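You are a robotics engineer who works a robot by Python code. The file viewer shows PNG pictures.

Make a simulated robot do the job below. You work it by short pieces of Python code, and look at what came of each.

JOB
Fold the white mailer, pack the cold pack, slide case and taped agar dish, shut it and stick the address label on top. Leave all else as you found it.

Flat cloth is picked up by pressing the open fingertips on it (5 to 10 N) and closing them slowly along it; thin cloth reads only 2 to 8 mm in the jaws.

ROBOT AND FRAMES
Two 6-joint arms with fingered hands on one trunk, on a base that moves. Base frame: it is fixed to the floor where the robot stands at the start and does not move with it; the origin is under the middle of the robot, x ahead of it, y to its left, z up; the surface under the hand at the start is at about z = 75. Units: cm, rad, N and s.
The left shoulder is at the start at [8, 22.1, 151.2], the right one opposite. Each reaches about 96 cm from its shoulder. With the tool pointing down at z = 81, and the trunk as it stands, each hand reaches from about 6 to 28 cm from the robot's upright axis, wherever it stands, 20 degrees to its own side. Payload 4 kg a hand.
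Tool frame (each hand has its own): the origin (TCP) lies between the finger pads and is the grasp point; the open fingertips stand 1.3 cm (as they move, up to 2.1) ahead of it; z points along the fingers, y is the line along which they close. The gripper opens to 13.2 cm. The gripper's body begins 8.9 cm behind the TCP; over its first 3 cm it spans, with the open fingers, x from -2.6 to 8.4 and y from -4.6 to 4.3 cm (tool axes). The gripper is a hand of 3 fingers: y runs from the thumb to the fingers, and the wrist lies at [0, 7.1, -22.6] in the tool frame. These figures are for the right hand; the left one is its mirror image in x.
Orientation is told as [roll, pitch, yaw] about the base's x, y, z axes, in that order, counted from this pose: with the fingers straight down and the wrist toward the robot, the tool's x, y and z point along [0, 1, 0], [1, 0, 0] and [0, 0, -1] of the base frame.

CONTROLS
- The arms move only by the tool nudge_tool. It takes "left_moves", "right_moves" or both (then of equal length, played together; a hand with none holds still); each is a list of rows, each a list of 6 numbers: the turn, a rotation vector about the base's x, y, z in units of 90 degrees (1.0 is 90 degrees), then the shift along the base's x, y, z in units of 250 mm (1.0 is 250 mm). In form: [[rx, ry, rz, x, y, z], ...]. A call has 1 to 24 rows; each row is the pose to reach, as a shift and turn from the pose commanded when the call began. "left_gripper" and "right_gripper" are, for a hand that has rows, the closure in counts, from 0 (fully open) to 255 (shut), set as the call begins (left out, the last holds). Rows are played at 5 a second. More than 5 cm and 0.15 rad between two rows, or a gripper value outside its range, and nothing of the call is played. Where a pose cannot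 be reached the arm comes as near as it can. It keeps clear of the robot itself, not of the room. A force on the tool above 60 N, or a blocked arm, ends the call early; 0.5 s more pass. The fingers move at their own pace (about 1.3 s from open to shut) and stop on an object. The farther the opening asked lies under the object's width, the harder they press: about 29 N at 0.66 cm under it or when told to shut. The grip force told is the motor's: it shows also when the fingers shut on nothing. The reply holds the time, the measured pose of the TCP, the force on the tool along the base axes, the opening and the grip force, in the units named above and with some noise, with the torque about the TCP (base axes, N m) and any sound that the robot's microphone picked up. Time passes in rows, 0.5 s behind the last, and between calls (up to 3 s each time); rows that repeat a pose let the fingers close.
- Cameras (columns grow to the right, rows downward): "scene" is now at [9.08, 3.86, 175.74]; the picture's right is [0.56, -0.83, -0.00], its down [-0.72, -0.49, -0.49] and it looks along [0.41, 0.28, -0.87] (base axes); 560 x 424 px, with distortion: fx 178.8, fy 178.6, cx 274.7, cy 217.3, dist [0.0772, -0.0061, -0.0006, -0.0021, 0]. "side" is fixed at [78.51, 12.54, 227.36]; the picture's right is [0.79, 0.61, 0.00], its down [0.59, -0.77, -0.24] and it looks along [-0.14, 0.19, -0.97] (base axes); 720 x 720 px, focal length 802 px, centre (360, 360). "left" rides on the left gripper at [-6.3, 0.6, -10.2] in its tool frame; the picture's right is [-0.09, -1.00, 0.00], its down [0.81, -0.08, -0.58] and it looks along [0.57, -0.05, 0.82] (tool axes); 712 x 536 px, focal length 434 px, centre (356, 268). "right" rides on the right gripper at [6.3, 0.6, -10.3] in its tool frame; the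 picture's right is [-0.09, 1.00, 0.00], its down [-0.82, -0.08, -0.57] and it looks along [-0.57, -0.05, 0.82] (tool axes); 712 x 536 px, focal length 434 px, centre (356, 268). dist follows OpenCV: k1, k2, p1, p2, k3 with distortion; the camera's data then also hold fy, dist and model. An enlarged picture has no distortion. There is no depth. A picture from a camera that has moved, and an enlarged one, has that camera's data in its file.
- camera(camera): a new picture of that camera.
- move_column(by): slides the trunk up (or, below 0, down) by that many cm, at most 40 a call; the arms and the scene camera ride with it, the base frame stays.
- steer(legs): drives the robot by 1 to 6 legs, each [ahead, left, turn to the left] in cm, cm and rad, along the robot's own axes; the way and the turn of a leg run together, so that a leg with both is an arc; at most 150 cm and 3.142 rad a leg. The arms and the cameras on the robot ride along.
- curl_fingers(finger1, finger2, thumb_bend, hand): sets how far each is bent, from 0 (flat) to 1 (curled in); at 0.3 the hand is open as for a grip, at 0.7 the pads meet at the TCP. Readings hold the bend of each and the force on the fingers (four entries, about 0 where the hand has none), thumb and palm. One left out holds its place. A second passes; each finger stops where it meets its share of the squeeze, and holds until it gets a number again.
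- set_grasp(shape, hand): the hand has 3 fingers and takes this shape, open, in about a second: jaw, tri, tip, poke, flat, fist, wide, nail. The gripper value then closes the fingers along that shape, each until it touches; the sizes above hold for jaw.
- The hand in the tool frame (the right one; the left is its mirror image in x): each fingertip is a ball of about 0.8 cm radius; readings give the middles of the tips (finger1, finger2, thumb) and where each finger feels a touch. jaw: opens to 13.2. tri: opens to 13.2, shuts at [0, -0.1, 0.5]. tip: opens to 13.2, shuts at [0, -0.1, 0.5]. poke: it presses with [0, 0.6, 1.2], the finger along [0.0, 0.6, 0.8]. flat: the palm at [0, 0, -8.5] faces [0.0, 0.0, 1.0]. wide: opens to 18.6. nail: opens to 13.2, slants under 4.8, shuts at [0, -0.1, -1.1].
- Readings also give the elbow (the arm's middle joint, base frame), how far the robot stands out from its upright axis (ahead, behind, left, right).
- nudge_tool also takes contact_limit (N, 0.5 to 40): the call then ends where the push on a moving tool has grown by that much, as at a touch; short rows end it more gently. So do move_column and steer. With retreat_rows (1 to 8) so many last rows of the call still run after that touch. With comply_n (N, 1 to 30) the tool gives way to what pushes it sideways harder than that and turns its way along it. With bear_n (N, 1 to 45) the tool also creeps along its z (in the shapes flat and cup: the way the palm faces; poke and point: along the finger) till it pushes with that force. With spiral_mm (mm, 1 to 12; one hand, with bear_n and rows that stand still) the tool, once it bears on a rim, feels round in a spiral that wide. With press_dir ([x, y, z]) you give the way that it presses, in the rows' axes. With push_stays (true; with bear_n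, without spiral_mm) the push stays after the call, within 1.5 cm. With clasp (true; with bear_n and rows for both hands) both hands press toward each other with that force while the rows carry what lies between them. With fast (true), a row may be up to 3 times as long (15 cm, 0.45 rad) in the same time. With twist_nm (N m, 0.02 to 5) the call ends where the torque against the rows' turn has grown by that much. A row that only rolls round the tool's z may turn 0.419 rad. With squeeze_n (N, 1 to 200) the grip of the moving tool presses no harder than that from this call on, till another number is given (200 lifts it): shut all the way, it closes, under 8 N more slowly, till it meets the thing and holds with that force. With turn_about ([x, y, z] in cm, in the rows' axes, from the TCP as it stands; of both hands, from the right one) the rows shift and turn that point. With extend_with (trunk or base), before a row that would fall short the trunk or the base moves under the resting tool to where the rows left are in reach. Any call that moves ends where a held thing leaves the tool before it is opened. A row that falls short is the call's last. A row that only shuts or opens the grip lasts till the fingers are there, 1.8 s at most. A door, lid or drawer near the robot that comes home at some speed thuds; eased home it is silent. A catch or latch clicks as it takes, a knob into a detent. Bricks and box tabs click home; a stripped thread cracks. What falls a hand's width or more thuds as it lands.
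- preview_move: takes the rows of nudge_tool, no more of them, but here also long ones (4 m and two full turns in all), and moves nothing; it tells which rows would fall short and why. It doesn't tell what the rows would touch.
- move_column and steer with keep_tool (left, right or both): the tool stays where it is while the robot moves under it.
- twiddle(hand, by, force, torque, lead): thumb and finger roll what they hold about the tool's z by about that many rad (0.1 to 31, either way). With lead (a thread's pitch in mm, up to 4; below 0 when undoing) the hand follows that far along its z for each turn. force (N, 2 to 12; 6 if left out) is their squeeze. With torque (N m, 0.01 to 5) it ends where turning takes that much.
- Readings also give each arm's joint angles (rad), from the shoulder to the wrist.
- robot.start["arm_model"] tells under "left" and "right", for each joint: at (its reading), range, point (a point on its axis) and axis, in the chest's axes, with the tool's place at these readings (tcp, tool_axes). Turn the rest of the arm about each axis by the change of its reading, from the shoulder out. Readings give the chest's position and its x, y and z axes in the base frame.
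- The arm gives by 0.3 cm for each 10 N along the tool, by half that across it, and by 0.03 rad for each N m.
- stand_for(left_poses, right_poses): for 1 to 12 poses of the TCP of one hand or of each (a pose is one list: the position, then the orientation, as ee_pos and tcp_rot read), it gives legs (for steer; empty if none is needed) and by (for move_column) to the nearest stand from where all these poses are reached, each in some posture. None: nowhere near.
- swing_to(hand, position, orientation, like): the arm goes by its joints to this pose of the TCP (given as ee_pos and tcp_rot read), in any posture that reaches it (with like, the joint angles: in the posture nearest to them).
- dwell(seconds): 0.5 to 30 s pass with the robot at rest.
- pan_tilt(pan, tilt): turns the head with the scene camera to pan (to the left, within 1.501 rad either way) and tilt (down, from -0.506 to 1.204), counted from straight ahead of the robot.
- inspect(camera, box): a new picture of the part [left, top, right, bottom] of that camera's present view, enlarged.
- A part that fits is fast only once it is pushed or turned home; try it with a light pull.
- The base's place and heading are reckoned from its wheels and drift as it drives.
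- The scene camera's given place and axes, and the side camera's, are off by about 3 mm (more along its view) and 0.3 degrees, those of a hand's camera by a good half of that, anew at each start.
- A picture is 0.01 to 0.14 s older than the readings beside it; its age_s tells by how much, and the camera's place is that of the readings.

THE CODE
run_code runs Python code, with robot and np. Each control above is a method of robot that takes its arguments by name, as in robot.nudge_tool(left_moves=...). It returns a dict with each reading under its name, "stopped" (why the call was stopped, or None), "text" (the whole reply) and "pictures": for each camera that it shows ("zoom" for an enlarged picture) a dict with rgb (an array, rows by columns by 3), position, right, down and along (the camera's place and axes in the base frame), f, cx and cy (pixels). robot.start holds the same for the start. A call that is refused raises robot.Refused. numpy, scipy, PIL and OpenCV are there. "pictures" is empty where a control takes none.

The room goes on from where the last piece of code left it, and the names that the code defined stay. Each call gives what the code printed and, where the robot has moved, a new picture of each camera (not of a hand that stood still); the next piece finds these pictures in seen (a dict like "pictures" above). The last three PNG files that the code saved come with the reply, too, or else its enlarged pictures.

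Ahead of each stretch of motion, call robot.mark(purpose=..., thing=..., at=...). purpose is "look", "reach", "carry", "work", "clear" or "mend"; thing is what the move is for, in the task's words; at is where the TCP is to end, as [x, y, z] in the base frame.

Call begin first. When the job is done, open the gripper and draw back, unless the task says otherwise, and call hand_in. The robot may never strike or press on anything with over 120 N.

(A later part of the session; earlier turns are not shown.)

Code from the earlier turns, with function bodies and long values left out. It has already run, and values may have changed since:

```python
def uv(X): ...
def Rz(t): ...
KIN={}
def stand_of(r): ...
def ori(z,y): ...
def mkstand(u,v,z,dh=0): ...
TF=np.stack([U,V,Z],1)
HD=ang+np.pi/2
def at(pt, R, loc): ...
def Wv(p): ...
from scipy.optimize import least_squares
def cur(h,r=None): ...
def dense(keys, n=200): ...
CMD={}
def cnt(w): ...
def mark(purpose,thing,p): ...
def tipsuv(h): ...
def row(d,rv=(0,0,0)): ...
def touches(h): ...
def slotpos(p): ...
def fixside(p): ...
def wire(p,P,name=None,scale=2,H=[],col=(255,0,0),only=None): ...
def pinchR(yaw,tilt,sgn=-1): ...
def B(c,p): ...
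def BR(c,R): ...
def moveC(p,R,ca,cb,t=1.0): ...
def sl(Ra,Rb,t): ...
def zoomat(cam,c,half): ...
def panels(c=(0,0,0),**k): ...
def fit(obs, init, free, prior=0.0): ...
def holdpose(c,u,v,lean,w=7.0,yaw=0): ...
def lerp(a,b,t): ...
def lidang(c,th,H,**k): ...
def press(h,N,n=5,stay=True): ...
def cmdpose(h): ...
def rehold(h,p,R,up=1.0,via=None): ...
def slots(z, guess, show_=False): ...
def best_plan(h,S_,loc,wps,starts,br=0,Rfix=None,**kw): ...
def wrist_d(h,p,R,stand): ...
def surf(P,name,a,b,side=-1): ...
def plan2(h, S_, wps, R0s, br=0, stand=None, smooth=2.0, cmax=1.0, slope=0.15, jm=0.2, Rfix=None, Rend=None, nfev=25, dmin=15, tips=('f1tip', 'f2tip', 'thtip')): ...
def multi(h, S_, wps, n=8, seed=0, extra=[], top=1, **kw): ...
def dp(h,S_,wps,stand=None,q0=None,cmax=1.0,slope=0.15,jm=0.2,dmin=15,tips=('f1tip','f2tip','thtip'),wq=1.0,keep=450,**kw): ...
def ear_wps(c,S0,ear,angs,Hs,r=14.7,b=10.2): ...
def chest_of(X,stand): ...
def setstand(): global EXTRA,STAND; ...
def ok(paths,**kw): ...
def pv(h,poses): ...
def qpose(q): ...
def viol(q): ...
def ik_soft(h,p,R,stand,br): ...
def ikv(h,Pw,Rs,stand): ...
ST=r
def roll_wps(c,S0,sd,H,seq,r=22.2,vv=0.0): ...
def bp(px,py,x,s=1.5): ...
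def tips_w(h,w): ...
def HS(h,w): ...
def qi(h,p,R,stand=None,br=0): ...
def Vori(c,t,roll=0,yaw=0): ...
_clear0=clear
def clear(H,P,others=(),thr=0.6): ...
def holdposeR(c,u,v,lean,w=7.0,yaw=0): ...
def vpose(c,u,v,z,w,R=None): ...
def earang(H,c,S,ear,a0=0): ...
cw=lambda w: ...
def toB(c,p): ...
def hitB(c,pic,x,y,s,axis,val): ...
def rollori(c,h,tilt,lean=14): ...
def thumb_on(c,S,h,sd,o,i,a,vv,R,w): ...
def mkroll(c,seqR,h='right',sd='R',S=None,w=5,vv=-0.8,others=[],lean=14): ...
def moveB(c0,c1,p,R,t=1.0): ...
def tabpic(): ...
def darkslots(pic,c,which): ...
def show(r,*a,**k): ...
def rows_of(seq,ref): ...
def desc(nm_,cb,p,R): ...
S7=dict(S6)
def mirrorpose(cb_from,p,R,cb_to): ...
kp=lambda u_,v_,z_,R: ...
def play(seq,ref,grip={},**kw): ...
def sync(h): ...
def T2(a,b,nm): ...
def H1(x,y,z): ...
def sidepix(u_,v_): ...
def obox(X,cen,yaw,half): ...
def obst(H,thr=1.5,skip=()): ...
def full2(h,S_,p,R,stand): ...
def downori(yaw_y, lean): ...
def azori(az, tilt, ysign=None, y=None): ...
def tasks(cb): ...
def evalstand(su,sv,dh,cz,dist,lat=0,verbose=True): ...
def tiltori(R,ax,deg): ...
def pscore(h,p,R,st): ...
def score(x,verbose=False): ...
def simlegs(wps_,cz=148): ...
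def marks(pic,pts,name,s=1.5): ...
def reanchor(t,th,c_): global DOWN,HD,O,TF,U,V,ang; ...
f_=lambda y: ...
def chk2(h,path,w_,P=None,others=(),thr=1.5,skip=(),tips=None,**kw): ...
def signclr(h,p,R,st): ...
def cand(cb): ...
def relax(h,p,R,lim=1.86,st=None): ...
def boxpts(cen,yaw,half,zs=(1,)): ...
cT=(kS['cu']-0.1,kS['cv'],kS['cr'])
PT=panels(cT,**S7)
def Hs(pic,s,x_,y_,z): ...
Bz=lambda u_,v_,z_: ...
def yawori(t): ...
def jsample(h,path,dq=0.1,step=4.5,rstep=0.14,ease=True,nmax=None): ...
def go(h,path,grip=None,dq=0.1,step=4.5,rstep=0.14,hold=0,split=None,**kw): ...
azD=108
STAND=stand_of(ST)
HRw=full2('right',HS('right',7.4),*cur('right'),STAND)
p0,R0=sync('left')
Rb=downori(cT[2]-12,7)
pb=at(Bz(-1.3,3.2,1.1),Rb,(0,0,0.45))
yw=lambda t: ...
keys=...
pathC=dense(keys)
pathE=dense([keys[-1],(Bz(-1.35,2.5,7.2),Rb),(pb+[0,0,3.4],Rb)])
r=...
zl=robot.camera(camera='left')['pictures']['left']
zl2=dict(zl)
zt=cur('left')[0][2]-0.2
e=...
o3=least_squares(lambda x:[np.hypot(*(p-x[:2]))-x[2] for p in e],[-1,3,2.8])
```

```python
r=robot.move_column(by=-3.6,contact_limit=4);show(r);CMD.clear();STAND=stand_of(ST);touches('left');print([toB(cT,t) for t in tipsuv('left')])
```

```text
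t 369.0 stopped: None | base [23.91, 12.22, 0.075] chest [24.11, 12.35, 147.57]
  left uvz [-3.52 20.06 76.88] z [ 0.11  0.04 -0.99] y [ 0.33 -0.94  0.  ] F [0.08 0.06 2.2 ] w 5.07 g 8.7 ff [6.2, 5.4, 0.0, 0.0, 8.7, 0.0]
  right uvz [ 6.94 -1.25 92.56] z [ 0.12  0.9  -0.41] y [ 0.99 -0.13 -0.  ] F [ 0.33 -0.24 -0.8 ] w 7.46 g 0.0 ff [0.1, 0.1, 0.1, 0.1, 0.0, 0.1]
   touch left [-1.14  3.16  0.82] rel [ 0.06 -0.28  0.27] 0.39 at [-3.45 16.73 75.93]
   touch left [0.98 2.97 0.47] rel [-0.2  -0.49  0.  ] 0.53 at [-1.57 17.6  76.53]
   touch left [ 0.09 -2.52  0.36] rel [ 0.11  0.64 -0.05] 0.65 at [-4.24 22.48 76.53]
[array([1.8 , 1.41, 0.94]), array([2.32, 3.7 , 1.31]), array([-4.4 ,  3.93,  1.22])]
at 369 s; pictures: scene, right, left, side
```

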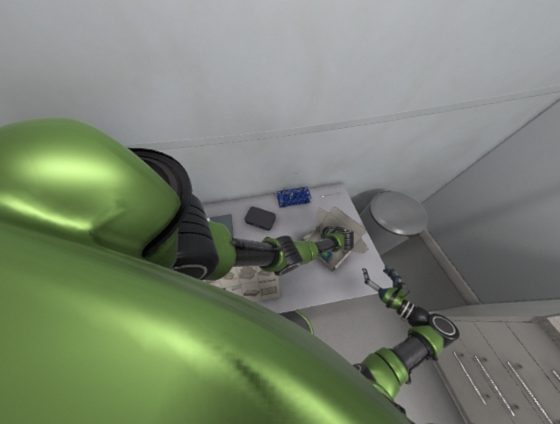

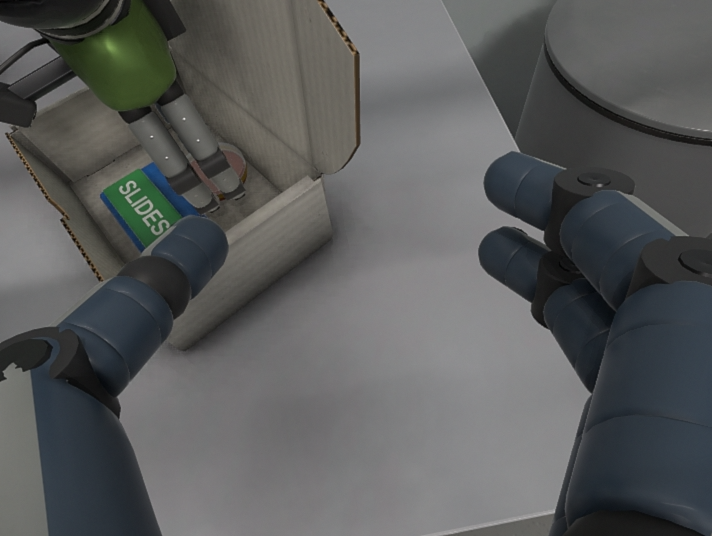

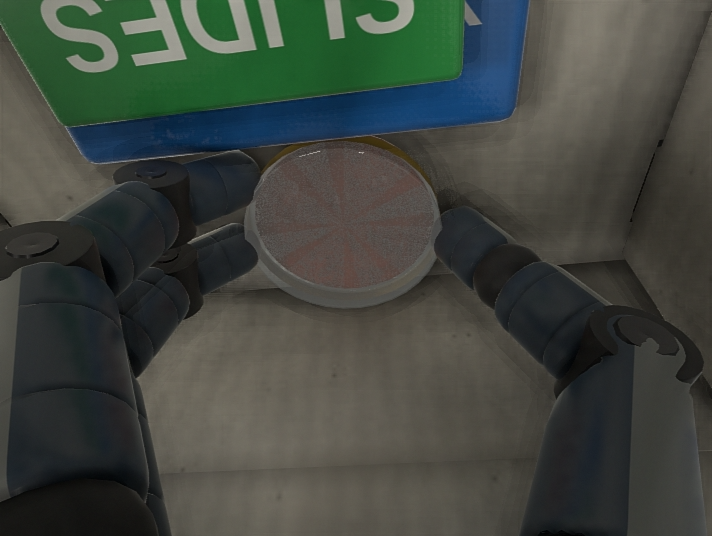

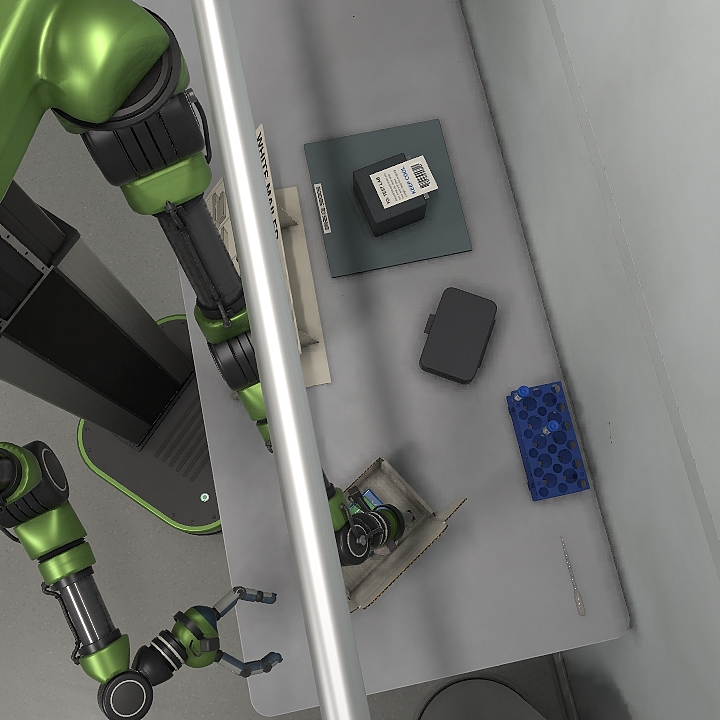

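```python
def standB(cb,st=None):
    st=STAND if st is None else st
    return [toB(cb,uv(Rz(st[2])@KIN[h]['S']+np.array([st[0],st[1],st[3]])))[:2] for h in ('left','right')]
print(standB(cT))
def lidtasks(cb):
    yb=cb[2];Bz=lambda u_,v_,z_:B(cb,(u_,v_,75.25+z_));L='left';Rr_='right';T={}
    T['fL0']=[(L,Bz(-13.8,7.8,14.0),azori(yb+a,t,1)) for a in (30,40) for t in (15,30)]
    T['fL1']=[(L,Bz(-7.8,4.2,14.0),azori(yb+a,t,1)) for a in (72,80) for t in (20,30,45)]
    T['fR0']=[(Rr_,Bz(13.8,7.2,14.0),azori(yb+180-a,t,-1)) for a in (30,40) for t in (15,30)]
    T['fR1']=[(Rr_,Bz(7.8,4.2,14.0),azori(yb+180-a,t,-1)) for a in (72,80) for t in (20,30,45)]
    T['tk0']=[(L,Bz(u_,8.8,24),azori(yb+90,t,'up')) for t in (40,48) for u_ in (0,)]
    T['tk1']=[(L,Bz(0,4.8,18.3),azori(yb+90,t,'up')) for t in (20,30)]
    T['v72']=[(L,Bz(0,-5.3,11.9),azori(yb+90,t,'up')) for t in (72,)]
    T['v42']=[(L,Bz(0,-4.5,10),azori(yb+90,t,'up')) for t in (42,)]
    T['v0']=[(L,Bz(0,-7,6.8),azori(yb+90,t,'up')) for t in (65,)]
    T['hold']=[(Rr_,Bz(6.5,0,3),azori(yb+a,t,-1)) for t in (25,35) for a in (160,168)]
    return T
def evalT(cb,st):
    for nm_,cs in lidtasks(cb).items():
        s=[min(pscore(*c_,st),signclr(*c_,st)/2.5) for c_ in cs];j=int(np.argmax(s));print('  ',nm_,j,round(s[j],2),qi(*cs[j],st),'sign %.1f'%signclr(*cs[j],st))
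evalT(cT,STAND)
su,sv=uv([STAND[0],STAND[1],0])[:2];dh=np.degrees(STAND[2]-HD)
for d in ((4,0,0,0),(6,0,0,0),(6,0,-8,0),(8,0,0,2)):
    print(d);evalT(cT,mkstand(su+d[0],sv+d[1],STAND[3]+d[3],np.radians(dh+d[2])))
```

```text
[array([-10.22, -49.05]), array([ 32.81, -39.17])]
   fL0 3 -0.64 q [ 0.21  0.69  0.35  0.97 -1.77 -0.34] m 0.05 D 72 wd 55 sign 15.2
   fL1 2 0.83 q [-0.    0.09  1.43  1.   -1.41  0.61] m 0.60 D 59 wd 41 sign 2.1
   fR0 2 1.5 q [ 0.28  0.09  1.13  1.36 -1.57 -0.2 ] m 0.43 D 65 wd 38 sign 36.9
   fR1 0 1.5 q [-0.21 -0.21  1.49  1.52 -0.59  0.11] m 0.95 D 58 wd 28 sign 25.9
   tk0 0 1.45 q [-0.45  0.24  1.65 -0.04 -1.72  0.21] m 0.29 D 54 wd 46 sign 6.7
   tk1 0 1.5 q [-0.51 -0.05  1.66 -0.15 -1.12  0.32] m 0.89 D 54 wd 37 sign 5.8
   v72 0 -0.15 q [-0.46  0.17  1.49  0.1  -2.04  0.26] m -0.03 D 58 wd 45 sign 5.9
   v42 0 1.5 q [-0.53 -0.11  1.66 -0.04 -1.42  0.31] m 0.59 D 54 wd 34 sign 5.2
   v0 0 1.09 q [-0.48  0.06  1.47  0.07 -1.79  0.26] m 0.22 D 58 wd 40 sign 4.5
   hold 2 1.43 q [ 0.06  0.24  0.79  1.04 -1.56 -0.19] m 0.45 D 69 wd 40 sign 34.5
(4, 0, 0, 0)
   fL0 3 0.41 q [ 0.27  0.55  0.61  0.95 -1.88 -0.27] m 0.13 D 71 wd 53 sign 11.0
   fL1 2 0.69 q [ 0.07  0.02  1.52  1.   -1.48  0.59] m 0.53 D 57 wd 39 sign 1.7
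   fR0 2 1.5 q [ 0.23 -0.01  1.24  1.37 -1.53 -0.17] m 0.48 D 63 wd 34 sign 38.1
   fR1 0 1.5 q [-0.34 -0.26  1.54  1.56 -0.47  0.11] m 0.89 D 57 wd 26 sign 25.9
   tk0 0 1.3 q [-0.42  0.14  1.78 -0.03 -1.75  0.18] m 0.26 D 51 wd 42 sign 6.5
   tk1 0 1.5 q [-0.48 -0.15  1.77 -0.14 -1.11  0.28] m 0.80 D 51 wd 33 sign 6.1
   v72 0 -0.29 q [-0.43  0.07  1.62  0.09 -2.07  0.23] m -0.06 D 55 wd 41 sign 5.8
   v42 0 1.5 q [-0.5  -0.21  1.75 -0.04 -1.41  0.28] m 0.59 D 52 wd 30 sign 5.5
   v0 0 1.01 q [-0.45 -0.04  1.59  0.06 -1.8   0.23] m 0.20 D 56 wd 36 sign 4.7
   hold 2 1.5 q [-0.01  0.14  0.93  1.07 -1.53 -0.12] m 0.48 D 68 wd 37 sign 35.4
(6, 0, 0, 0)
   fL0 3 0.39 q [ 0.31  0.5   0.7   0.95 -1.93 -0.26] m 0.08 D 70 wd 52 sign 9.5
   fL1 5 0.63 q [ 0.08 -0.07  1.61  0.99 -1.37  0.67] m 0.64 D 55 wd 35 sign 1.6
   fR0 0 1.5 q [ 0.23  0.05  1.17  1.31 -1.69 -0.22] m 0.32 D 64 wd 36 sign 39.3
   fR1 0 1.5 q [-0.41 -0.28  1.55  1.59 -0.4   0.1 ] m 0.87 D 57 wd 25 sign 25.9
   tk0 0 1.24 q [-0.4   0.09  1.84 -0.03 -1.76  0.17] m 0.25 D 50 wd 41 sign 6.6
   tk1 0 1.5 q [-0.46 -0.2   1.81 -0.13 -1.11  0.26] m 0.75 D 50 wd 31 sign 6.4
   v72 0 -0.34 q [-0.41  0.02  1.68  0.08 -2.07  0.21] m -0.07 D 54 wd 39 sign 5.9
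   v42 0 1.5 q [-0.48 -0.26  1.8  -0.03 -1.41  0.26] m 0.60 D 51 wd 28 sign 5.7
   v0 0 1.0 q [-0.43 -0.09  1.64  0.06 -1.81  0.21] m 0.20 D 54 wd 35 sign 5.0
   hold 2 1.5 q [-0.05  0.09  0.99  1.09 -1.5  -0.09] m 0.50 D 67 wd 36 sign 35.9
(6, 0, -8, 0)
   fL0 3 0.03 q [ 0.49  0.39  0.87  0.94 -2.   -0.23] m 0.01 D 68 wd 49 sign 7.0
   fL1 5 0.63 q [ 0.26 -0.15  1.69  1.   -1.41  0.64] m 0.60 D 53 wd 32 sign 1.6
   fR0 0 1.5 q [ 0.05  0.13  1.07  1.32 -1.65 -0.23] m 0.36 D 66 wd 39 sign 40.7
   fR1 0 1.5 q [-0.53 -0.2   1.48  1.55 -0.42  0.13] m 0.96 D 58 wd 28 sign 25.9
   tk0 0 1.17 q [-0.26  0.01  1.94 -0.03 -1.77  0.17] m 0.23 D 47 wd 37 sign 6.2
   tk1 0 1.5 q [-0.32 -0.28  1.89 -0.13 -1.1   0.27] m 0.68 D 48 wd 28 sign 6.5
   v72 0 -0.37 q [-0.27 -0.07  1.77  0.08 -2.08  0.21] m -0.07 D 51 wd 36 sign 5.7
   v42 0 1.5 q [-0.35 -0.34  1.86 -0.04 -1.39  0.27] m 0.62 D 49 wd 25 sign 5.7
   v0 0 1.01 q [-0.3  -0.18  1.72  0.06 -1.8   0.22] m 0.20 D 52 wd 31 sign 5.0
   hold 2 1.5 q [-0.21  0.2   0.84  1.1  -1.47 -0.12] m 0.53 D 69 wd 39 sign 36.4
(8, 0, 0, 2)
   fL0 3 0.42 q [ 0.34  0.51  0.61  0.9  -1.91 -0.34] m 0.10 D 71 wd 51 sign 11.9
   fL1 2 1.08 q [ 0.16 -0.04  1.52  1.   -1.52  0.5 ] m 0.49 D 57 wd 36 sign 2.7
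   fR0 0 1.5 q [ 0.2   0.03  1.13  1.32 -1.64 -0.27] m 0.36 D 65 wd 35 sign 41.0
   fR1 0 1.5 q [-0.48 -0.27  1.48  1.8  -0.33 -0.1 ] m 0.88 D 58 wd 24 sign 25.9
   tk0 0 1.48 q [-0.38  0.03  1.85 -0.03 -1.71  0.15] m 0.30 D 49 wd 39 sign 8.2
   tk1 0 1.5 q [-0.44 -0.24  1.79 -0.12 -1.04  0.24] m 0.77 D 51 wd 29 sign 7.4
   v72 0 -0.08 q [-0.39 -0.03  1.67  0.07 -2.02  0.18] m -0.02 D 54 wd 37 sign 7.2
   v42 0 1.5 q [-0.46 -0.3   1.77 -0.03 -1.34  0.24] m 0.67 D 51 wd 26 sign 6.3
   v0 0 1.29 q [-0.41 -0.13  1.62  0.05 -1.75  0.19] m 0.26 D 55 wd 33 sign 6.0
   hold 2 1.5 q [-0.09  0.1   0.91  1.12 -1.44 -0.14] m 0.57 D 68 wd 34 sign 37.1
at 369 s; pictures: none, as the robot has not moved
```

```python
yb=cT[2]
for st,nm_ in ((STAND,'here'),(mkstand(su+3,sv+1,STAND[3],np.radians(dh)),'+3,+1'),(mkstand(su,sv,STAND[3],np.radians(dh-6)),'turn-6')):
    print(nm_)
    for a in (35,42,48):
        print('  ',a,[('%d'%t,'%.1f'%ik_soft('left',Wv(Bz(-13.5,7.6,z_)),azori(yb+a,t,1),st,0)[1],'%.2f'%ik_soft('left',Wv(Bz(-13.5,7.6,z_)),azori(yb+a,t,1),st,0)[0][5]) for z_ in (14.5,) for t in (10,20,30,38,45)])
zs_=zoomat('scene',(-1,24,88),18);wire(zs_,PT,'a.png',2,only=['dL','lid','dR','tuck','back'])
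zc=zoomat('side',(-1,22,86),20);wire(zc,PT,'b.png',1.5,only=['dL','lid','dR','tuck','back'])
```

```text
here
   35 [('10', '77.7', '-1.95'), ('20', '75.2', '-1.89'), ('30', '73.1', '-1.84'), ('38', '71.7', '-1.83'), ('45', '70.8', '-1.87')]
   42 [('10', '75.7', '-1.86'), ('20', '73.2', '-1.79'), ('30', '71.2', '-1.79'), ('38', '69.9', '-1.82'), ('45', '69.1', '-1.84')]
   48 [('10', '74.0', '-1.77'), ('20', '71.5', '-1.73'), ('30', '69.5', '-1.75'), ('38', '68.3', '-1.77'), ('45', '67.7', '-1.80')]
+3,+1
   35 [('10', '76.0', '-1.97'), ('20', '73.4', '-1.91'), ('30', '71.2', '-1.90'), ('38', '69.7', '-1.94'), ('45', '68.7', '-1.96')]
   42 [('10', '74.0', '-1.88'), ('20', '71.5', '-1.84'), ('30', '69.3', '-1.87'), ('38', '68.0', '-1.89'), ('45', '67.1', '-1.91')]
   48 [('10', '72.4', '-1.79'), ('20', '69.8', '-1.80'), ('30', '67.7', '-1.82'), ('38', '66.4', '-1.84'), ('45', '65.7', '-1.86')]
turn-6
   35 [('10', '76.3', '-1.97'), ('20', '73.7', '-1.90'), ('30', '71.5', '-1.88'), ('38', '70.1', '-1.92'), ('45', '69.1', '-1.94')]
   42 [('10', '74.3', '-1.87'), ('20', '71.8', '-1.82'), ('30', '69.6', '-1.86'), ('38', '68.3', '-1.88'), ('45', '67.5', '-1.90')]
   48 [('10', '72.7', '-1.78'), ('20', '70.1', '-1.79'), ('30', '68.0', '-1.80'), ('38', '66.8', '-1.82'), ('45', '66.0', '-1.84')]
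at 369 s; pictures: a.png, b.png
```

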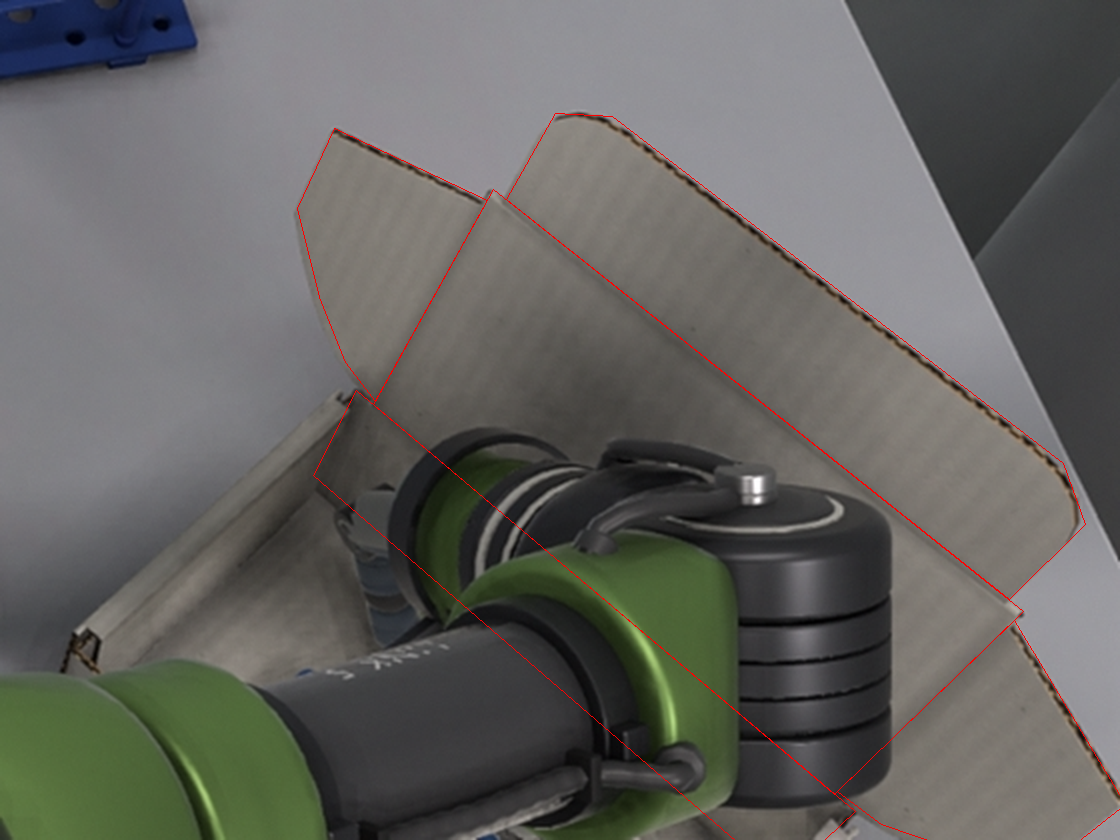

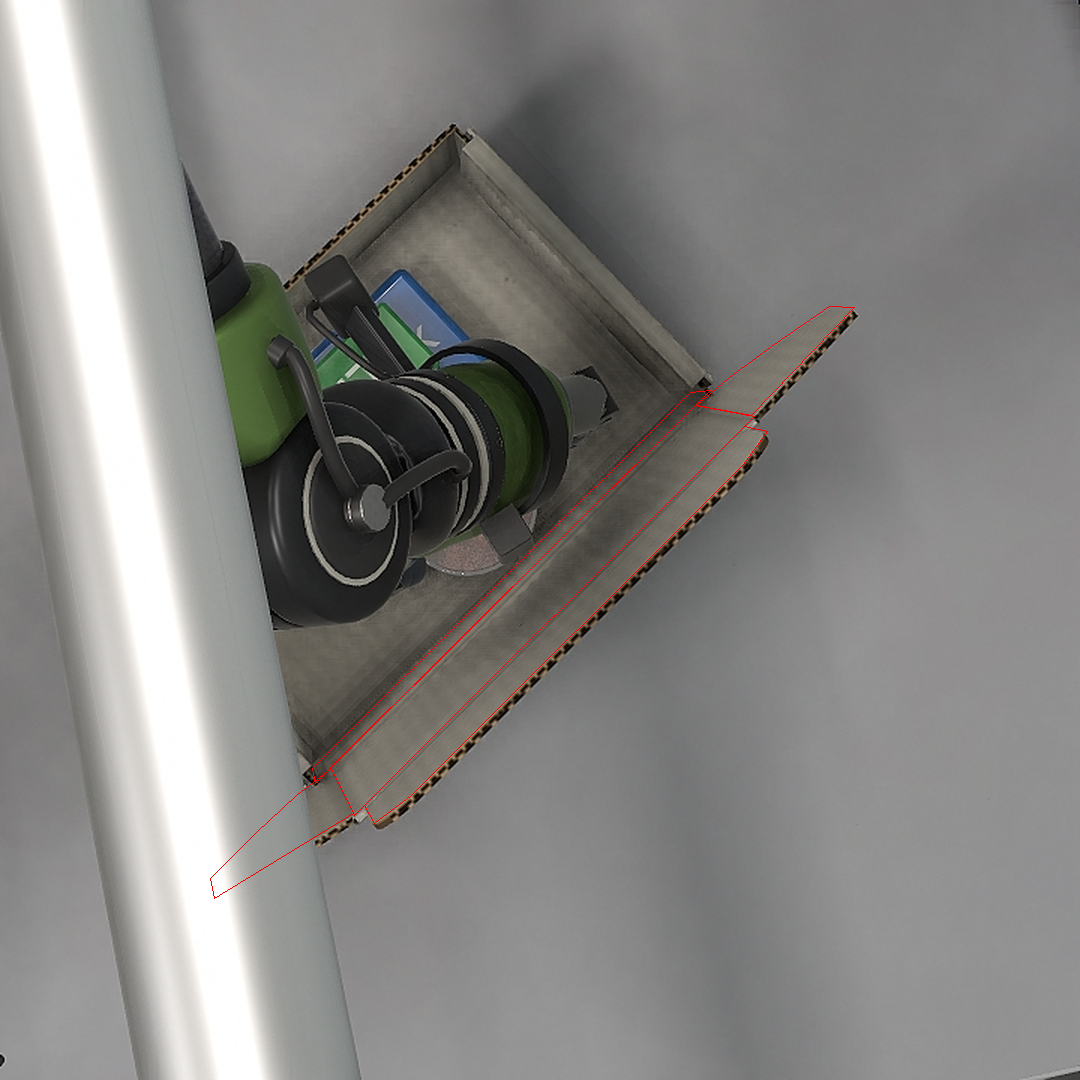

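```python
def flappose(cb,S,h,al,psi,tilt,s_=3.9,b_=20.8,mix=0.6):
    sd='L' if h=='left' else 'R';sg=-1 if h=='left' else 1;k=dict(S);k['d'+sd]=al;T=panels(cb,**k)['d'+sd][0]
    pt=(T@np.array([sg*(9.7+s_),b_,0,1]))[:3];n=-T[:3,2]
    R0=azori(cb[2]+(psi if h=='left' else 180-psi),tilt,1 if h=='left' else -1);z=TF.T@R0[:,2]
    R=sl(R0,ori(z,n),mix);return at(pt,R,(0,0,0.42)),R
als=[0,15,30,50,70,90,105,118];psis=[40,42,46,53,61,70,76,80]
FL=[flappose(cT,S7,'left',a-1.5*(a==0),p_,45) for a,p_ in zip(als,psis)]
FR=[flappose(cT,S7,'right',10+a*108/118,p_,40) for a,p_ in zip(als,psis)]
for a,l,r_ in zip(als,FL,FR):
    k=dict(S7);k.update(dL=a-1.5*(a==0),dR=10+a*108/118);P=panels(cT,**k)
    HL=full2('left',HS('left',0.4),*l,STAND);HR_=full2('right',HS('right',0.4),*r_,STAND)
    print(a,toB(cT,l[0]),qi('left',*l),'sign %.1f'%signclr('left',*l,STAND),_clear0(HL,P,[HR_],0.5));print('     R',qi('right',*r_),_clear0(HR_,P,[],0.5))
```

```text
0 [-13.83   7.7   14.34] q [ 0.12  0.56  0.79  0.67 -1.86 -0.19] m 0.15 D 69 wd 56 sign 10.8 {'f1-dL': 0.2, 'f1tip-dL': 0.2, 'f2-dL': -0.2, 'f2tip-dL': -0.2, 'thtip-dL': 0.0}
     R q [ 0.18  0.08  1.44  0.95 -1.66  0.27] m 0.35 D 59 wd 41 {'f1-dR': 0.3, 'f1tip-dR': 0.2, 'f2-dR': 0.0, 'f2tip-dR': -0.1, 'thtip-dR': 0.1}
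15 [-13.69   6.59  14.45] q [ 0.14  0.5   0.88  0.77 -1.88 -0.04] m 0.13 D 68 wd 54 sign 8.9 {'f1-dL': 0.3, 'f1tip-dL': 0.2, 'f2-dL': 0.1, 'f2tip-dL': -0.0, 'thtip-dL': 0.1}
     R q [ 0.17  0.03  1.48  1.01 -1.61  0.36] m 0.40 D 58 wd 39 {'f1-dR': 0.4, 'f1tip-dR': 0.2, 'f2-dR': 0.3, 'f2tip-dR': 0.1, 'thtip-dR': 0.1}
30 [-13.28   5.64  14.55] q [ 0.15  0.41  1.01  0.86 -1.86  0.12] m 0.15 D 66 wd 52 sign 6.8 {'f1-dL': 0.5, 'f1tip-dL': 0.2, 'f2-dL': 0.3, 'f2tip-dL': 0.1, 'thtip-dL': 0.2}
     R q [ 0.15 -0.02  1.54  1.05 -1.51  0.45] m 0.50 D 57 wd 37 {'f1tip-dR': 0.2, 'f2-dR': 0.5, 'f2tip-dR': 0.1, 'thtip-dR': 0.2}
50 [-12.39   4.58  14.65] q [ 0.14  0.3   1.17  0.96 -1.78  0.32] m 0.23 D 64 wd 48 sign 4.6 {'f1tip-dL': 0.1, 'f2tip-dL': 0.2, 'thtip-dL': 0.2}
     R q [ 0.09 -0.1   1.61  1.08 -1.33  0.58] m 0.68 D 55 wd 34 {'f1tip-dR': 0.1, 'f2tip-dR': 0.2, 'thtip-dR': 0.2}
70 [-11.18   3.88  14.72] q [ 0.12  0.19  1.32  1.04 -1.64  0.5 ] m 0.37 D 61 wd 45 sign 3.1 {'f1tip-dL': 0.1, 'f2tip-dL': 0.2, 'thtip-dL': 0.2}
     R q [-0.   -0.16  1.66  1.09 -1.1   0.72] m 0.90 D 54 wd 32 {'f1tip-dR': 0.0, 'f2tip-dR': 0.2, 'thtip-dR': 0.2}
90 [-9.8   3.63 14.74] q [ 0.07  0.09  1.43  1.08 -1.44  0.67] m 0.57 D 59 wd 41 sign 2.1 {'f1tip-dL': -0.0, 'f2tip-dL': 0.2, 'th-dL': 0.5, 'thtip-dL': 0.2}
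     R q [-0.13 -0.2   1.69  1.05 -0.82  0.9 ] m 0.87 D 53 wd 30 {'f1tip-dR': -0.0, 'f2tip-dR': 0.2, 'th-dR': 0.4, 'thtip-dR': 0.1}
105 [-8.76  3.75 14.73] q [ 0.02  0.03  1.49  1.11 -1.28  0.78] m 0.73 D 58 wd 39 sign 1.6 {'f1tip-dL': -0.1, 'f2tip-dL': 0.2, 'th-dL': 0.3, 'thtip-dL': 0.1}
     R q [-0.22 -0.21  1.69  0.98 -0.62  1.06] m 0.88 D 53 wd 30 {'f1tip-dR': -0.1, 'f2tip-dR': 0.2, 'th-dR': 0.2, 'thtip-dR': 0.1}
118 [-7.92  4.07 14.7 ] q [-0.03  0.    1.51  1.13 -1.14  0.87] m 0.87 D 57 wd 38 sign 1.3 {'f1tip-dL': -0.2, 'f2tip-dL': 0.2, 'th-dL': 0.1, 'thtip-dL': 0.1}
     R q [-0.29 -0.2   1.67  0.9  -0.47  1.22] m 0.90 D 54 wd 30 {'f1tip-dR': -0.2, 'f2tip-dR': 0.1, 'th-dR': 0.1, 'thtip-dR': 0.0}
at 369 s; pictures: none, as the robot has not moved
```

```python
tl=[46,47,48,50,52,54,55,56]
FL=[flappose(cT,S7,'left',a-1.5*(a==0),p_,t,mix=m) for a,p_,t,m in zip(als,psis,tl,[0.8,.8,.7,.6,.5,.4,.4,.4])]
FR=[flappose(cT,S7,'right',10+a*108/118,p_,t-4,mix=m) for a,p_,t,m in zip(als,psis,tl,[0.8,.8,.7,.6,.5,.4,.4,.4])]
for a,l,r_ in zip(als,FL,FR):
    k=dict(S7);k.update(dL=a-1.5*(a==0),dR=10+a*108/118);P=panels(cT,**k)
    HL=full2('left',HS('left',0.4),*l,STAND);HR_=full2('right',HS('right',0.4),*r_,STAND)
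    print(a,qi('left',*l),'sign %.1f'%signclr('left',*l,STAND),{k_:v for k_,v in _clear0(HL,P,[HR_],1.5).items() if 'dL' not in k_ or v<-0.1},'| R',qi('right',*r_),{k_:v for k_,v in _clear0(HR_,P,[],1.5).items() if 'dR' not in k_ or v<-0.1})
RBx=BR(cT,np.eye(3));bz=lambda d:Rz(np.radians(cT[2]))@np.array(d,float)
p0,R0=sync('left');pR0,RR0=sync('right')
preL=(FL[0][0]+bz((-4.2,-1.0,3.0)),FL[0][1]);preR=(FR[0][0]+bz((4.2,-1.6,2.8)),FR[0][1])
preL=relax('left',*preL,1.93)
print(qi('left',*preL),toB(cT,preL[0]))
keysL=[(p0,R0),(p0+bz((0,-0.3,3.0)),R0),(p0+bz((-0.5,-2.5,8.5)),R0),relax('left',Bz(-8,-2.5,14.5),sl(R0,preL[1],0.35)),relax('left',Bz(-17,0.5,17.5),sl(R0,preL[1],0.8),1.9),relax('left',Bz(-20,4.8,18.3),preL[1],1.9),preL]
pathL=dense(keysL);chk2('left',pathL,lambda i,n:6.5 if i<n*0.3 else 5,PT,[HRw],3.5,step=1.5);print(ok({'left':pathL}),len(jsample('left',pathL,0.08,3)))
pathR=dense([(pR0,RR0),preR]);chk2('right',pathR,5,PT,[],3.5,step=1.5);print(toB(cT,pR0),toB(cT,preR[0]))
chk2('left',dense([preL,FL[0]]),4.2,PT,[],3.5,step=0.6);chk2('right',dense([preR,FR[0]]),4.2,PT,[],3.5,step=0.6)
```

```text
0 q [ 0.11  0.56  0.82  0.6  -1.86 -0.26] m 0.15 D 69 wd 56 sign 10.5 {} | R q [ 0.16  0.09  1.45  0.89 -1.69  0.27] m 0.32 D 59 wd 41 {}
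15 q [ 0.12  0.5   0.91  0.71 -1.89 -0.06] m 0.12 D 68 wd 55 sign 8.9 {} | R q [ 0.16  0.05  1.5   0.95 -1.64  0.39] m 0.37 D 58 wd 40 {}
30 q [ 0.13  0.42  1.02  0.81 -1.87  0.15] m 0.13 D 66 wd 52 sign 6.9 {} | R q [ 0.13 -0.    1.55  0.99 -1.54  0.53] m 0.46 D 57 wd 38 {}
50 q [ 0.12  0.31  1.19  0.91 -1.8   0.4 ] m 0.21 D 64 wd 49 sign 4.9 {} | R q [ 0.07 -0.07  1.63  1.   -1.38  0.72] m 0.63 D 55 wd 36 {}
70 q [ 0.08  0.22  1.33  0.95 -1.68  0.62] m 0.33 D 61 wd 46 sign 3.7 {} | R q [-0.02 -0.12  1.69  0.97 -1.19  0.92] m 0.82 D 53 wd 34 {}
90 q [ 0.03  0.14  1.44  0.96 -1.52  0.83] m 0.49 D 59 wd 43 sign 3.2 {} | R q [-0.13 -0.14  1.72  0.87 -1.    1.16] m 0.84 D 53 wd 33 {}
105 q [-0.02  0.1   1.49  0.95 -1.39  0.97] m 0.62 D 58 wd 42 sign 2.9 {'f1tip-dL': -0.2} | R q [-0.2  -0.14  1.73  0.77 -0.85  1.36] m 0.84 D 52 wd 33 {'f1tip-dR': -0.2}
118 q [-0.06  0.08  1.52  0.94 -1.28  1.09] m 0.73 D 57 wd 41 sign 2.9 {'f1tip-dL': -0.4} | R q [-0.26 -0.13  1.72  0.68 -0.75  1.54] m 0.85 D 53 wd 33 {'f1tip-dR': -0.3}
q [ 0.18  0.47  1.06  0.57 -1.93 -0.3 ] m 0.08 D 66 wd 54 [-18.02   6.7   17.34]
left n 26 margin 0.08 Dmax 69.3 maxdq 0.11 {'f1tip-base': (0.9, 0)}
True 27
right n 6 margin 0.15 Dmax 56.7 maxdq 0.06 {}
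[22.31  0.97 17.31] [17.98  5.32 17.2 ]
left n 10 margin 0.08 Dmax 68.8 maxdq 0.03 {}
right n 10 margin 0.19 Dmax 58.7 maxdq 0.02 {}
at 369 s; pictures: scene, side
```

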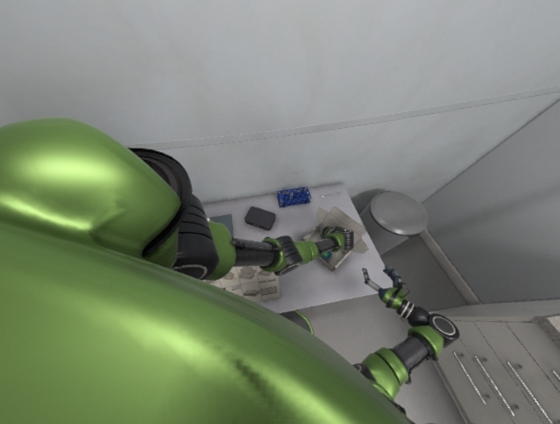

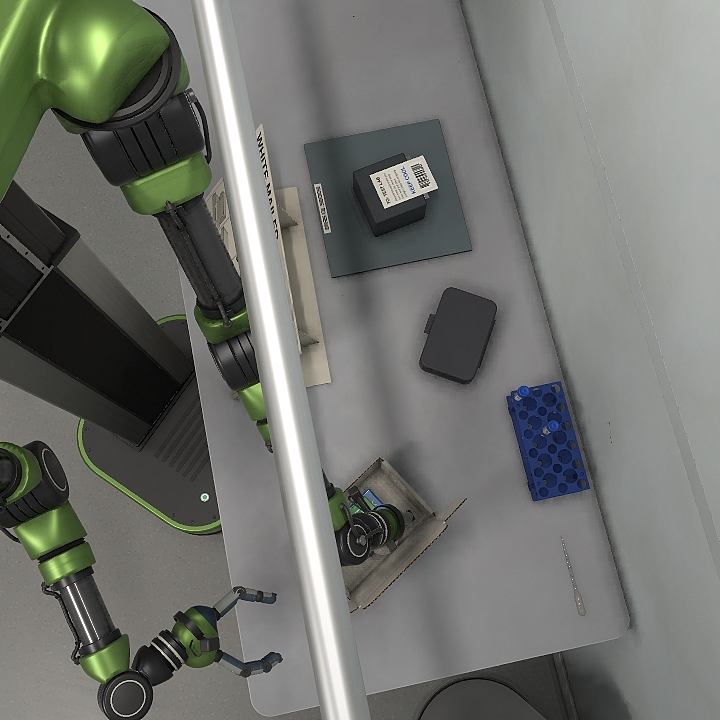

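```python
import inspect as _i
np.set_printoptions(precision=2,suppress=True,linewidth=160)
print('keysL');
for p,R in keysL: print(p,R[:,2],R[:,1])
print(len(pathL),len(pathR))
print('preL',preL[0],preL[1][:,2],preL[1][:,1]);print('preR',preR[0],preR[1][:,2],preR[1][:,1])
for p,R in FL: print('FL',p,R[:,2],R[:,1])
for p,R in FR: print('FR',p,R[:,2],R[:,1])
print(cur('left'),cur('right'))
print(CMD)
```

```text
keysL
[-3.52 20.06 76.88] [ 0.11 -0.04 -0.99] [-0.36 -0.93  0.  ]
[-3.78 19.9  79.88] [ 0.11 -0.04 -0.99] [-0.36 -0.93  0.  ]
[-5.91 19.17 85.38] [ 0.11 -0.04 -0.99] [-0.36 -0.93  0.  ]
[-11.91  22.73  89.75] [ 0.13 -0.34 -0.93] [ 0.27 -0.89  0.36]
[-14.08  31.97  92.75] [ 0.47 -0.53 -0.71] [ 0.73 -0.21  0.64]
[-11.99  36.78  93.55] [ 0.55 -0.54 -0.64] [0.82 0.21 0.53]
[-9.33 36.09 92.59] [ 0.44 -0.57 -0.69] [0.89 0.23 0.38]
200 200
preL [-9.33 36.09 92.59] [ 0.44 -0.57 -0.69] [0.89 0.23 0.38]
preR [ 8.37  4.72 92.45] [ 0.56  0.49 -0.67] [ 0.76 -0.63  0.17]
FL [-6.28 33.04 89.59] [ 0.36 -0.59 -0.72] [0.93 0.24 0.27]
FL [-7.15 32.34 89.71] [ 0.38 -0.57 -0.73] [0.9  0.4  0.16]
FL [-7.74 31.5  89.81] [ 0.41 -0.53 -0.74] [0.84 0.54 0.07]
FL [-8.16 30.18 89.93] [ 0.45 -0.46 -0.77] [ 0.71  0.7  -0.  ]
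FL [-8.1  28.79 90.  ] [ 0.49 -0.38 -0.79] [ 0.56  0.83 -0.05]
FL [-7.59 27.49 90.04] [ 0.52 -0.28 -0.81] [ 0.39  0.92 -0.07]
FL [-6.93 26.68 90.03] [ 0.53 -0.22 -0.82] [ 0.26  0.96 -0.09]
FL [-6.22 26.14 90.  ] [ 0.53 -0.18 -0.83] [ 0.14  0.98 -0.12]
FR [ 7.53  9.13 89.65] [ 0.56  0.49 -0.67] [ 0.76 -0.63  0.17]
FR [ 6.63  8.9  89.75] [ 0.57  0.46 -0.68] [ 0.69 -0.72  0.09]
FR [ 5.68  8.9  89.83] [ 0.59  0.42 -0.69] [ 0.6  -0.8   0.02]
FR [ 4.45  9.24 89.93] [ 0.61  0.33 -0.72] [ 0.45 -0.89 -0.03]
FR [ 3.38  9.95 89.99] [ 0.63  0.23 -0.74] [ 0.28 -0.96 -0.06]
FR [ 2.58 10.96 90.02] [ 0.63  0.13 -0.77] [ 0.1  -0.99 -0.08]
FR [ 2.21 11.84 90.01] [ 0.63  0.06 -0.78] [-0.03 -0.99 -0.1 ]
FR [ 2.07 12.65 89.98] [ 0.62  0.01 -0.79] [-0.14 -0.98 -0.13]
(array([-3.52, 20.06, 76.88]), array([[ 0.93, -0.36,  0.11],
       [-0.35, -0.93, -0.04],
       [ 0.12,  0.  , -0.99]])) (array([ 6.94, -1.25, 92.56]), array([[ 0.31,  0.67,  0.68],
       [ 0.27, -0.74,  0.61],
       [ 0.91, -0.  , -0.41]]))
{'left': (array([-3.52, 20.06, 76.88]), array([[ 0.93, -0.36,  0.11],
       [-0.35, -0.93, -0.04],
       [ 0.12,  0.  , -0.99]])), 'right': (array([ 6.94, -1.25, 92.56]), array([[ 0.31,  0.67,  0.68],
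       [ 0.27, -0.74,  0.61],
       [ 0.91, -0.  , -0.41]]))}
at 369 s; pictures: none, as the robot has not moved
```

```python
from PIL import Image
ps=robot.camera(camera='side')['pictures']['side']
pl=robot.camera(camera='left')['pictures']['left']
pr=robot.camera(camera='right')['pictures']['right']
Image.fromarray(ps['rgb']).save('a_side.png');Image.fromarray(pl['rgb']).save('a_left.png');Image.fromarray(pr['rgb']).save('a_right.png')
```

```text
at 369 s; pictures: a_side.png, a_left.png, a_right.png
```

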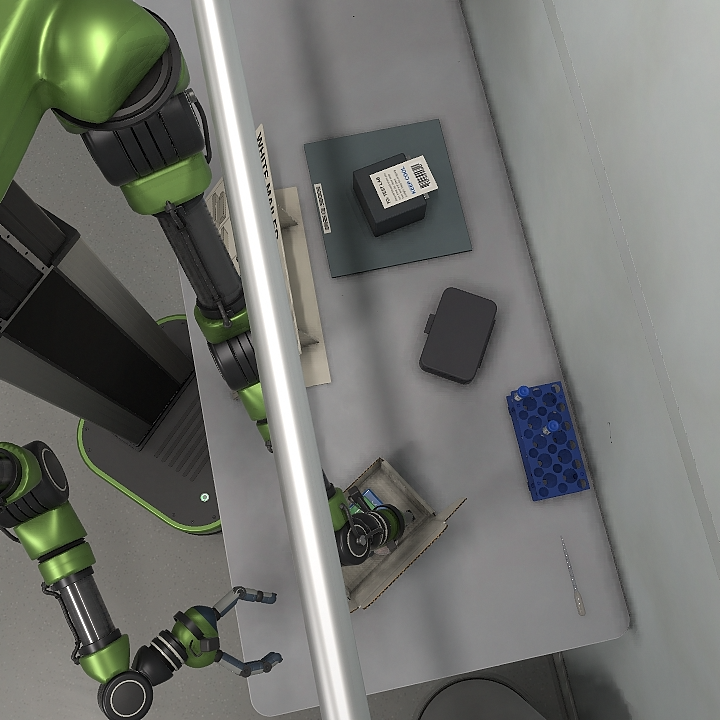

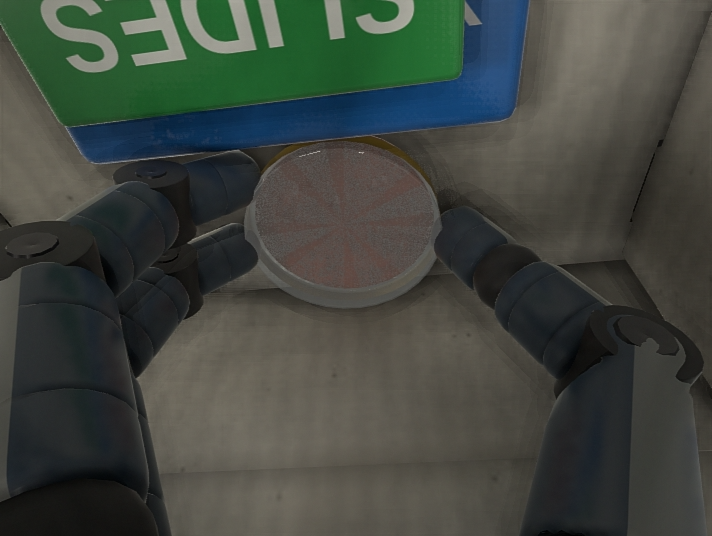

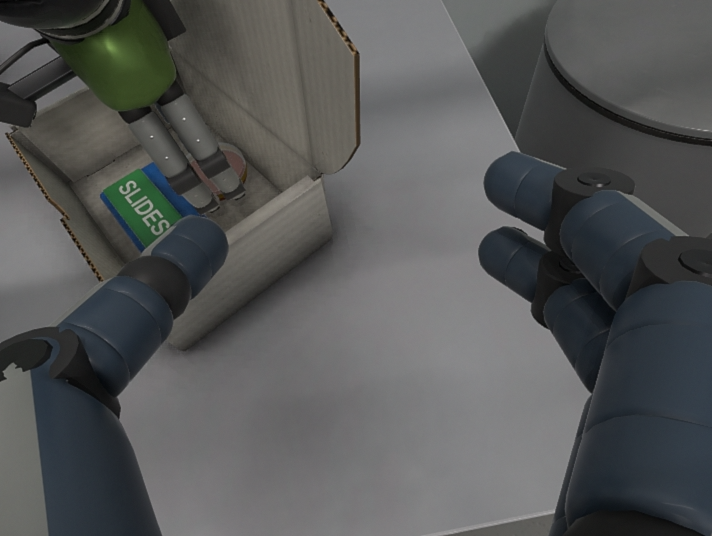

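```python
print(ST['left_grip_width'],ST['left_grip_force'])
mark('clear','taped agar dish',keysL[2][0])
r=robot.nudge_tool(left_moves=[row((0,0,0.1)),row((0,0,0.2)),row((-0.02,-0.01,0.3))],left_gripper=cw(6.6),squeeze_n=200);show(r);touches('left')
print(tipsuv('left'))
```

```text
5.07 8.7
t 370.1 stopped: None | base [23.91, 12.22, 0.075] chest [24.15, 12.35, 147.56]
  left uvz [-3.62 20.03 77.1 ] z [ 0.11  0.04 -0.99] y [ 0.34 -0.94 -0.  ] F [ 0.76 -0.28  0.5 ] w 6.61 g 0.1 ff [0.3, 0.0, 0.1, 0.0, 0.0, 0.0]
  right uvz [ 6.95 -1.24 92.53] z [ 0.12  0.9  -0.41] y [ 0.99 -0.13 -0.  ] F [0.73 0.22 0.3 ] w 7.46 g 0.1 ff [0.0, 0.1, 0.0, 0.0, 0.0, 0.0]
  >> left joints allow a turn about the tool's z of: [1.396, -0.524]
   touch left [-1.94  4.69  0.02] rel [-0.76  0.33 -0.48] 0.96 at [-3.86 14.97 76.84]
[[-3.2  15.55 76.46]
 [-1.08 16.46 76.72]
 [-4.98 23.88 76.72]]
at 370 s; pictures: scene, left, side
```

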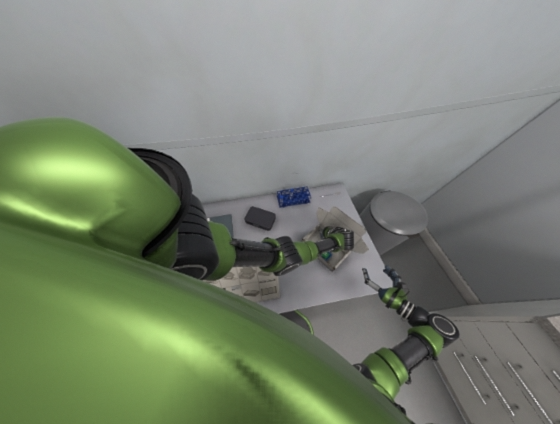

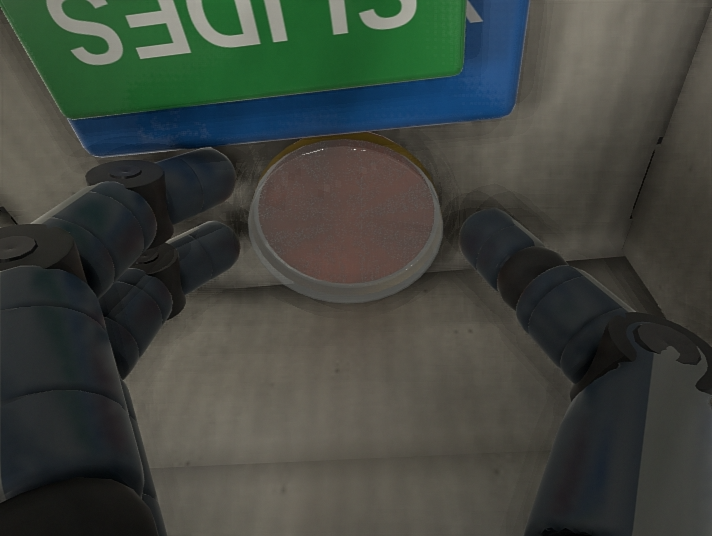

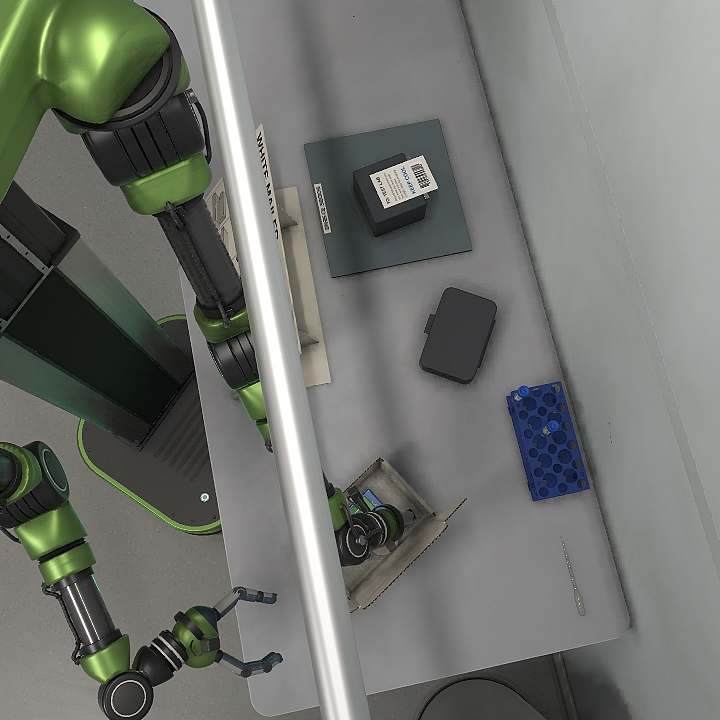

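```python
sync('left');sync('right')
p0,R0=CMD['left']
i0=next(i for i,(p,R) in enumerate(pathL) if p[2]>p0[2]+0.4)
pL_=[CMD['left']]+pathL[i0:]
seqL=jsample('left',pL_,0.06,4.0,0.14)
pR_=[CMD['right']]+pathR[1:]
seqR=jsample('right',pR_,0.06,3.0,0.1)
print(len(seqL),len(seqR))
for i,(p,R) in enumerate(seqL): print(i,p,toB(p) if False else '')
for i,(p,R) in enumerate(seqR): print(i,p)
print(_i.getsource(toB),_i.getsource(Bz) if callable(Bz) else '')
```

```text
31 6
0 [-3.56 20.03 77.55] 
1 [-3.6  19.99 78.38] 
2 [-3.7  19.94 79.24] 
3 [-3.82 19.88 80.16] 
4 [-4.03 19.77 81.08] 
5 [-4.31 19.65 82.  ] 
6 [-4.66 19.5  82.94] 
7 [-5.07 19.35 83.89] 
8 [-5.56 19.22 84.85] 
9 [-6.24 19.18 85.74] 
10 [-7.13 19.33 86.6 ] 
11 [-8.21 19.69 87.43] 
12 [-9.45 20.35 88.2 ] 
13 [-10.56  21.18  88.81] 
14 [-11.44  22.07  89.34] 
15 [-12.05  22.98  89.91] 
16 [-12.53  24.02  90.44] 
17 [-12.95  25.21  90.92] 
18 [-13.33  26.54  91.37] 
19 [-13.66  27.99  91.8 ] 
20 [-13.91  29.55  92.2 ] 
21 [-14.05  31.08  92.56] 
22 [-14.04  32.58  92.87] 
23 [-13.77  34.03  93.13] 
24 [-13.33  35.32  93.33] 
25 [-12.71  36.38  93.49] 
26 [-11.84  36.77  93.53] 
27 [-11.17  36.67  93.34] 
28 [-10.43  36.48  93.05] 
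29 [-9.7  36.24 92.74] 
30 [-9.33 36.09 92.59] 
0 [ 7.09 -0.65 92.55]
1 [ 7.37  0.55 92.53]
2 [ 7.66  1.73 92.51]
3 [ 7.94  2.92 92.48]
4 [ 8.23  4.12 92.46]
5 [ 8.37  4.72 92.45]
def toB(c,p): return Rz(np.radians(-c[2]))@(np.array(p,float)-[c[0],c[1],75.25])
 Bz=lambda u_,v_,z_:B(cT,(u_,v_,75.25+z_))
at 370 s; pictures: none, as the robot has not moved
```

```python
mark('clear','taped agar dish',seqL[8][0])
r=play({'left':seqL[:9]},{'left':pL_[0]},{},contact_limit=6) if False else play({'left':seqL[:9]},{'left':pL_[0]},{})
touches('left')
if not r['stopped'] and max(r['left_finger forces'])<2:
    mark('reach','white mailer dust flaps',preL[0])
    n=len(seqL)-9
    sR=[pR_[0]]*(n-len(seqR)-2)+seqR+[seqR[-1]]*2
    r=play({'left':seqL[9:],'right':sR},{'left':seqL[8],'right':pR_[0]},{'left':cw(4.4),'right':cnt(4.4)})
    touches('left');touches('right')
```

```text
t 372.4 stopped: None | base [23.91, 12.22, 0.075] chest [24.13, 12.36, 147.56]
  left uvz [-5.69 19.24 84.79] z [ 0.11  0.04 -0.99] y [ 0.34 -0.94 -0.  ] F [-0.46  0.39 -0.4 ] w 6.58 g 0.0 ff [0.1, 0.0, 0.1, 0.0, 0.0, 0.0]
  right uvz [ 6.95 -1.23 92.51] z [ 0.12  0.9  -0.41] y [ 0.99 -0.13 -0.  ] F [ 0.31 -0.52 -0.3 ] w 7.46 g 0.1 ff [0.0, 0.0, 0.1, 0.1, 0.0, 0.0]
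  >> left joints allow a turn about the tool's z of: [1.396, -4.538]
t 377.8 stopped: None | base [23.91, 12.22, 0.075] chest [24.27, 12.51, 147.58]
  left uvz [-9.19 36.15 92.59] z [ 0.71 -0.15 -0.69] y [0.53 0.76 0.38] F [ 0.28 -0.02 -0.1 ] w 4.4 g 0.0 ff [0.0, 0.0, 0.0, 0.1, 0.1, 0.0]
  right uvz [ 8.27  4.78 92.47] z [ 0.11  0.74 -0.67] y [0.99 0.01 0.17] F [-0.03  0.5  -0.3 ] w 4.29 g 0.0 ff [0.0, 0.0, 0.1, 0.0, 0.1, 0.1]
  >> left joints allow a turn about the tool's z of: [2.793, -3.316]
  >> right joints allow a turn about the tool's z of: [2.443, -3.142]
at 378 s; pictures: scene, right, left, side
```

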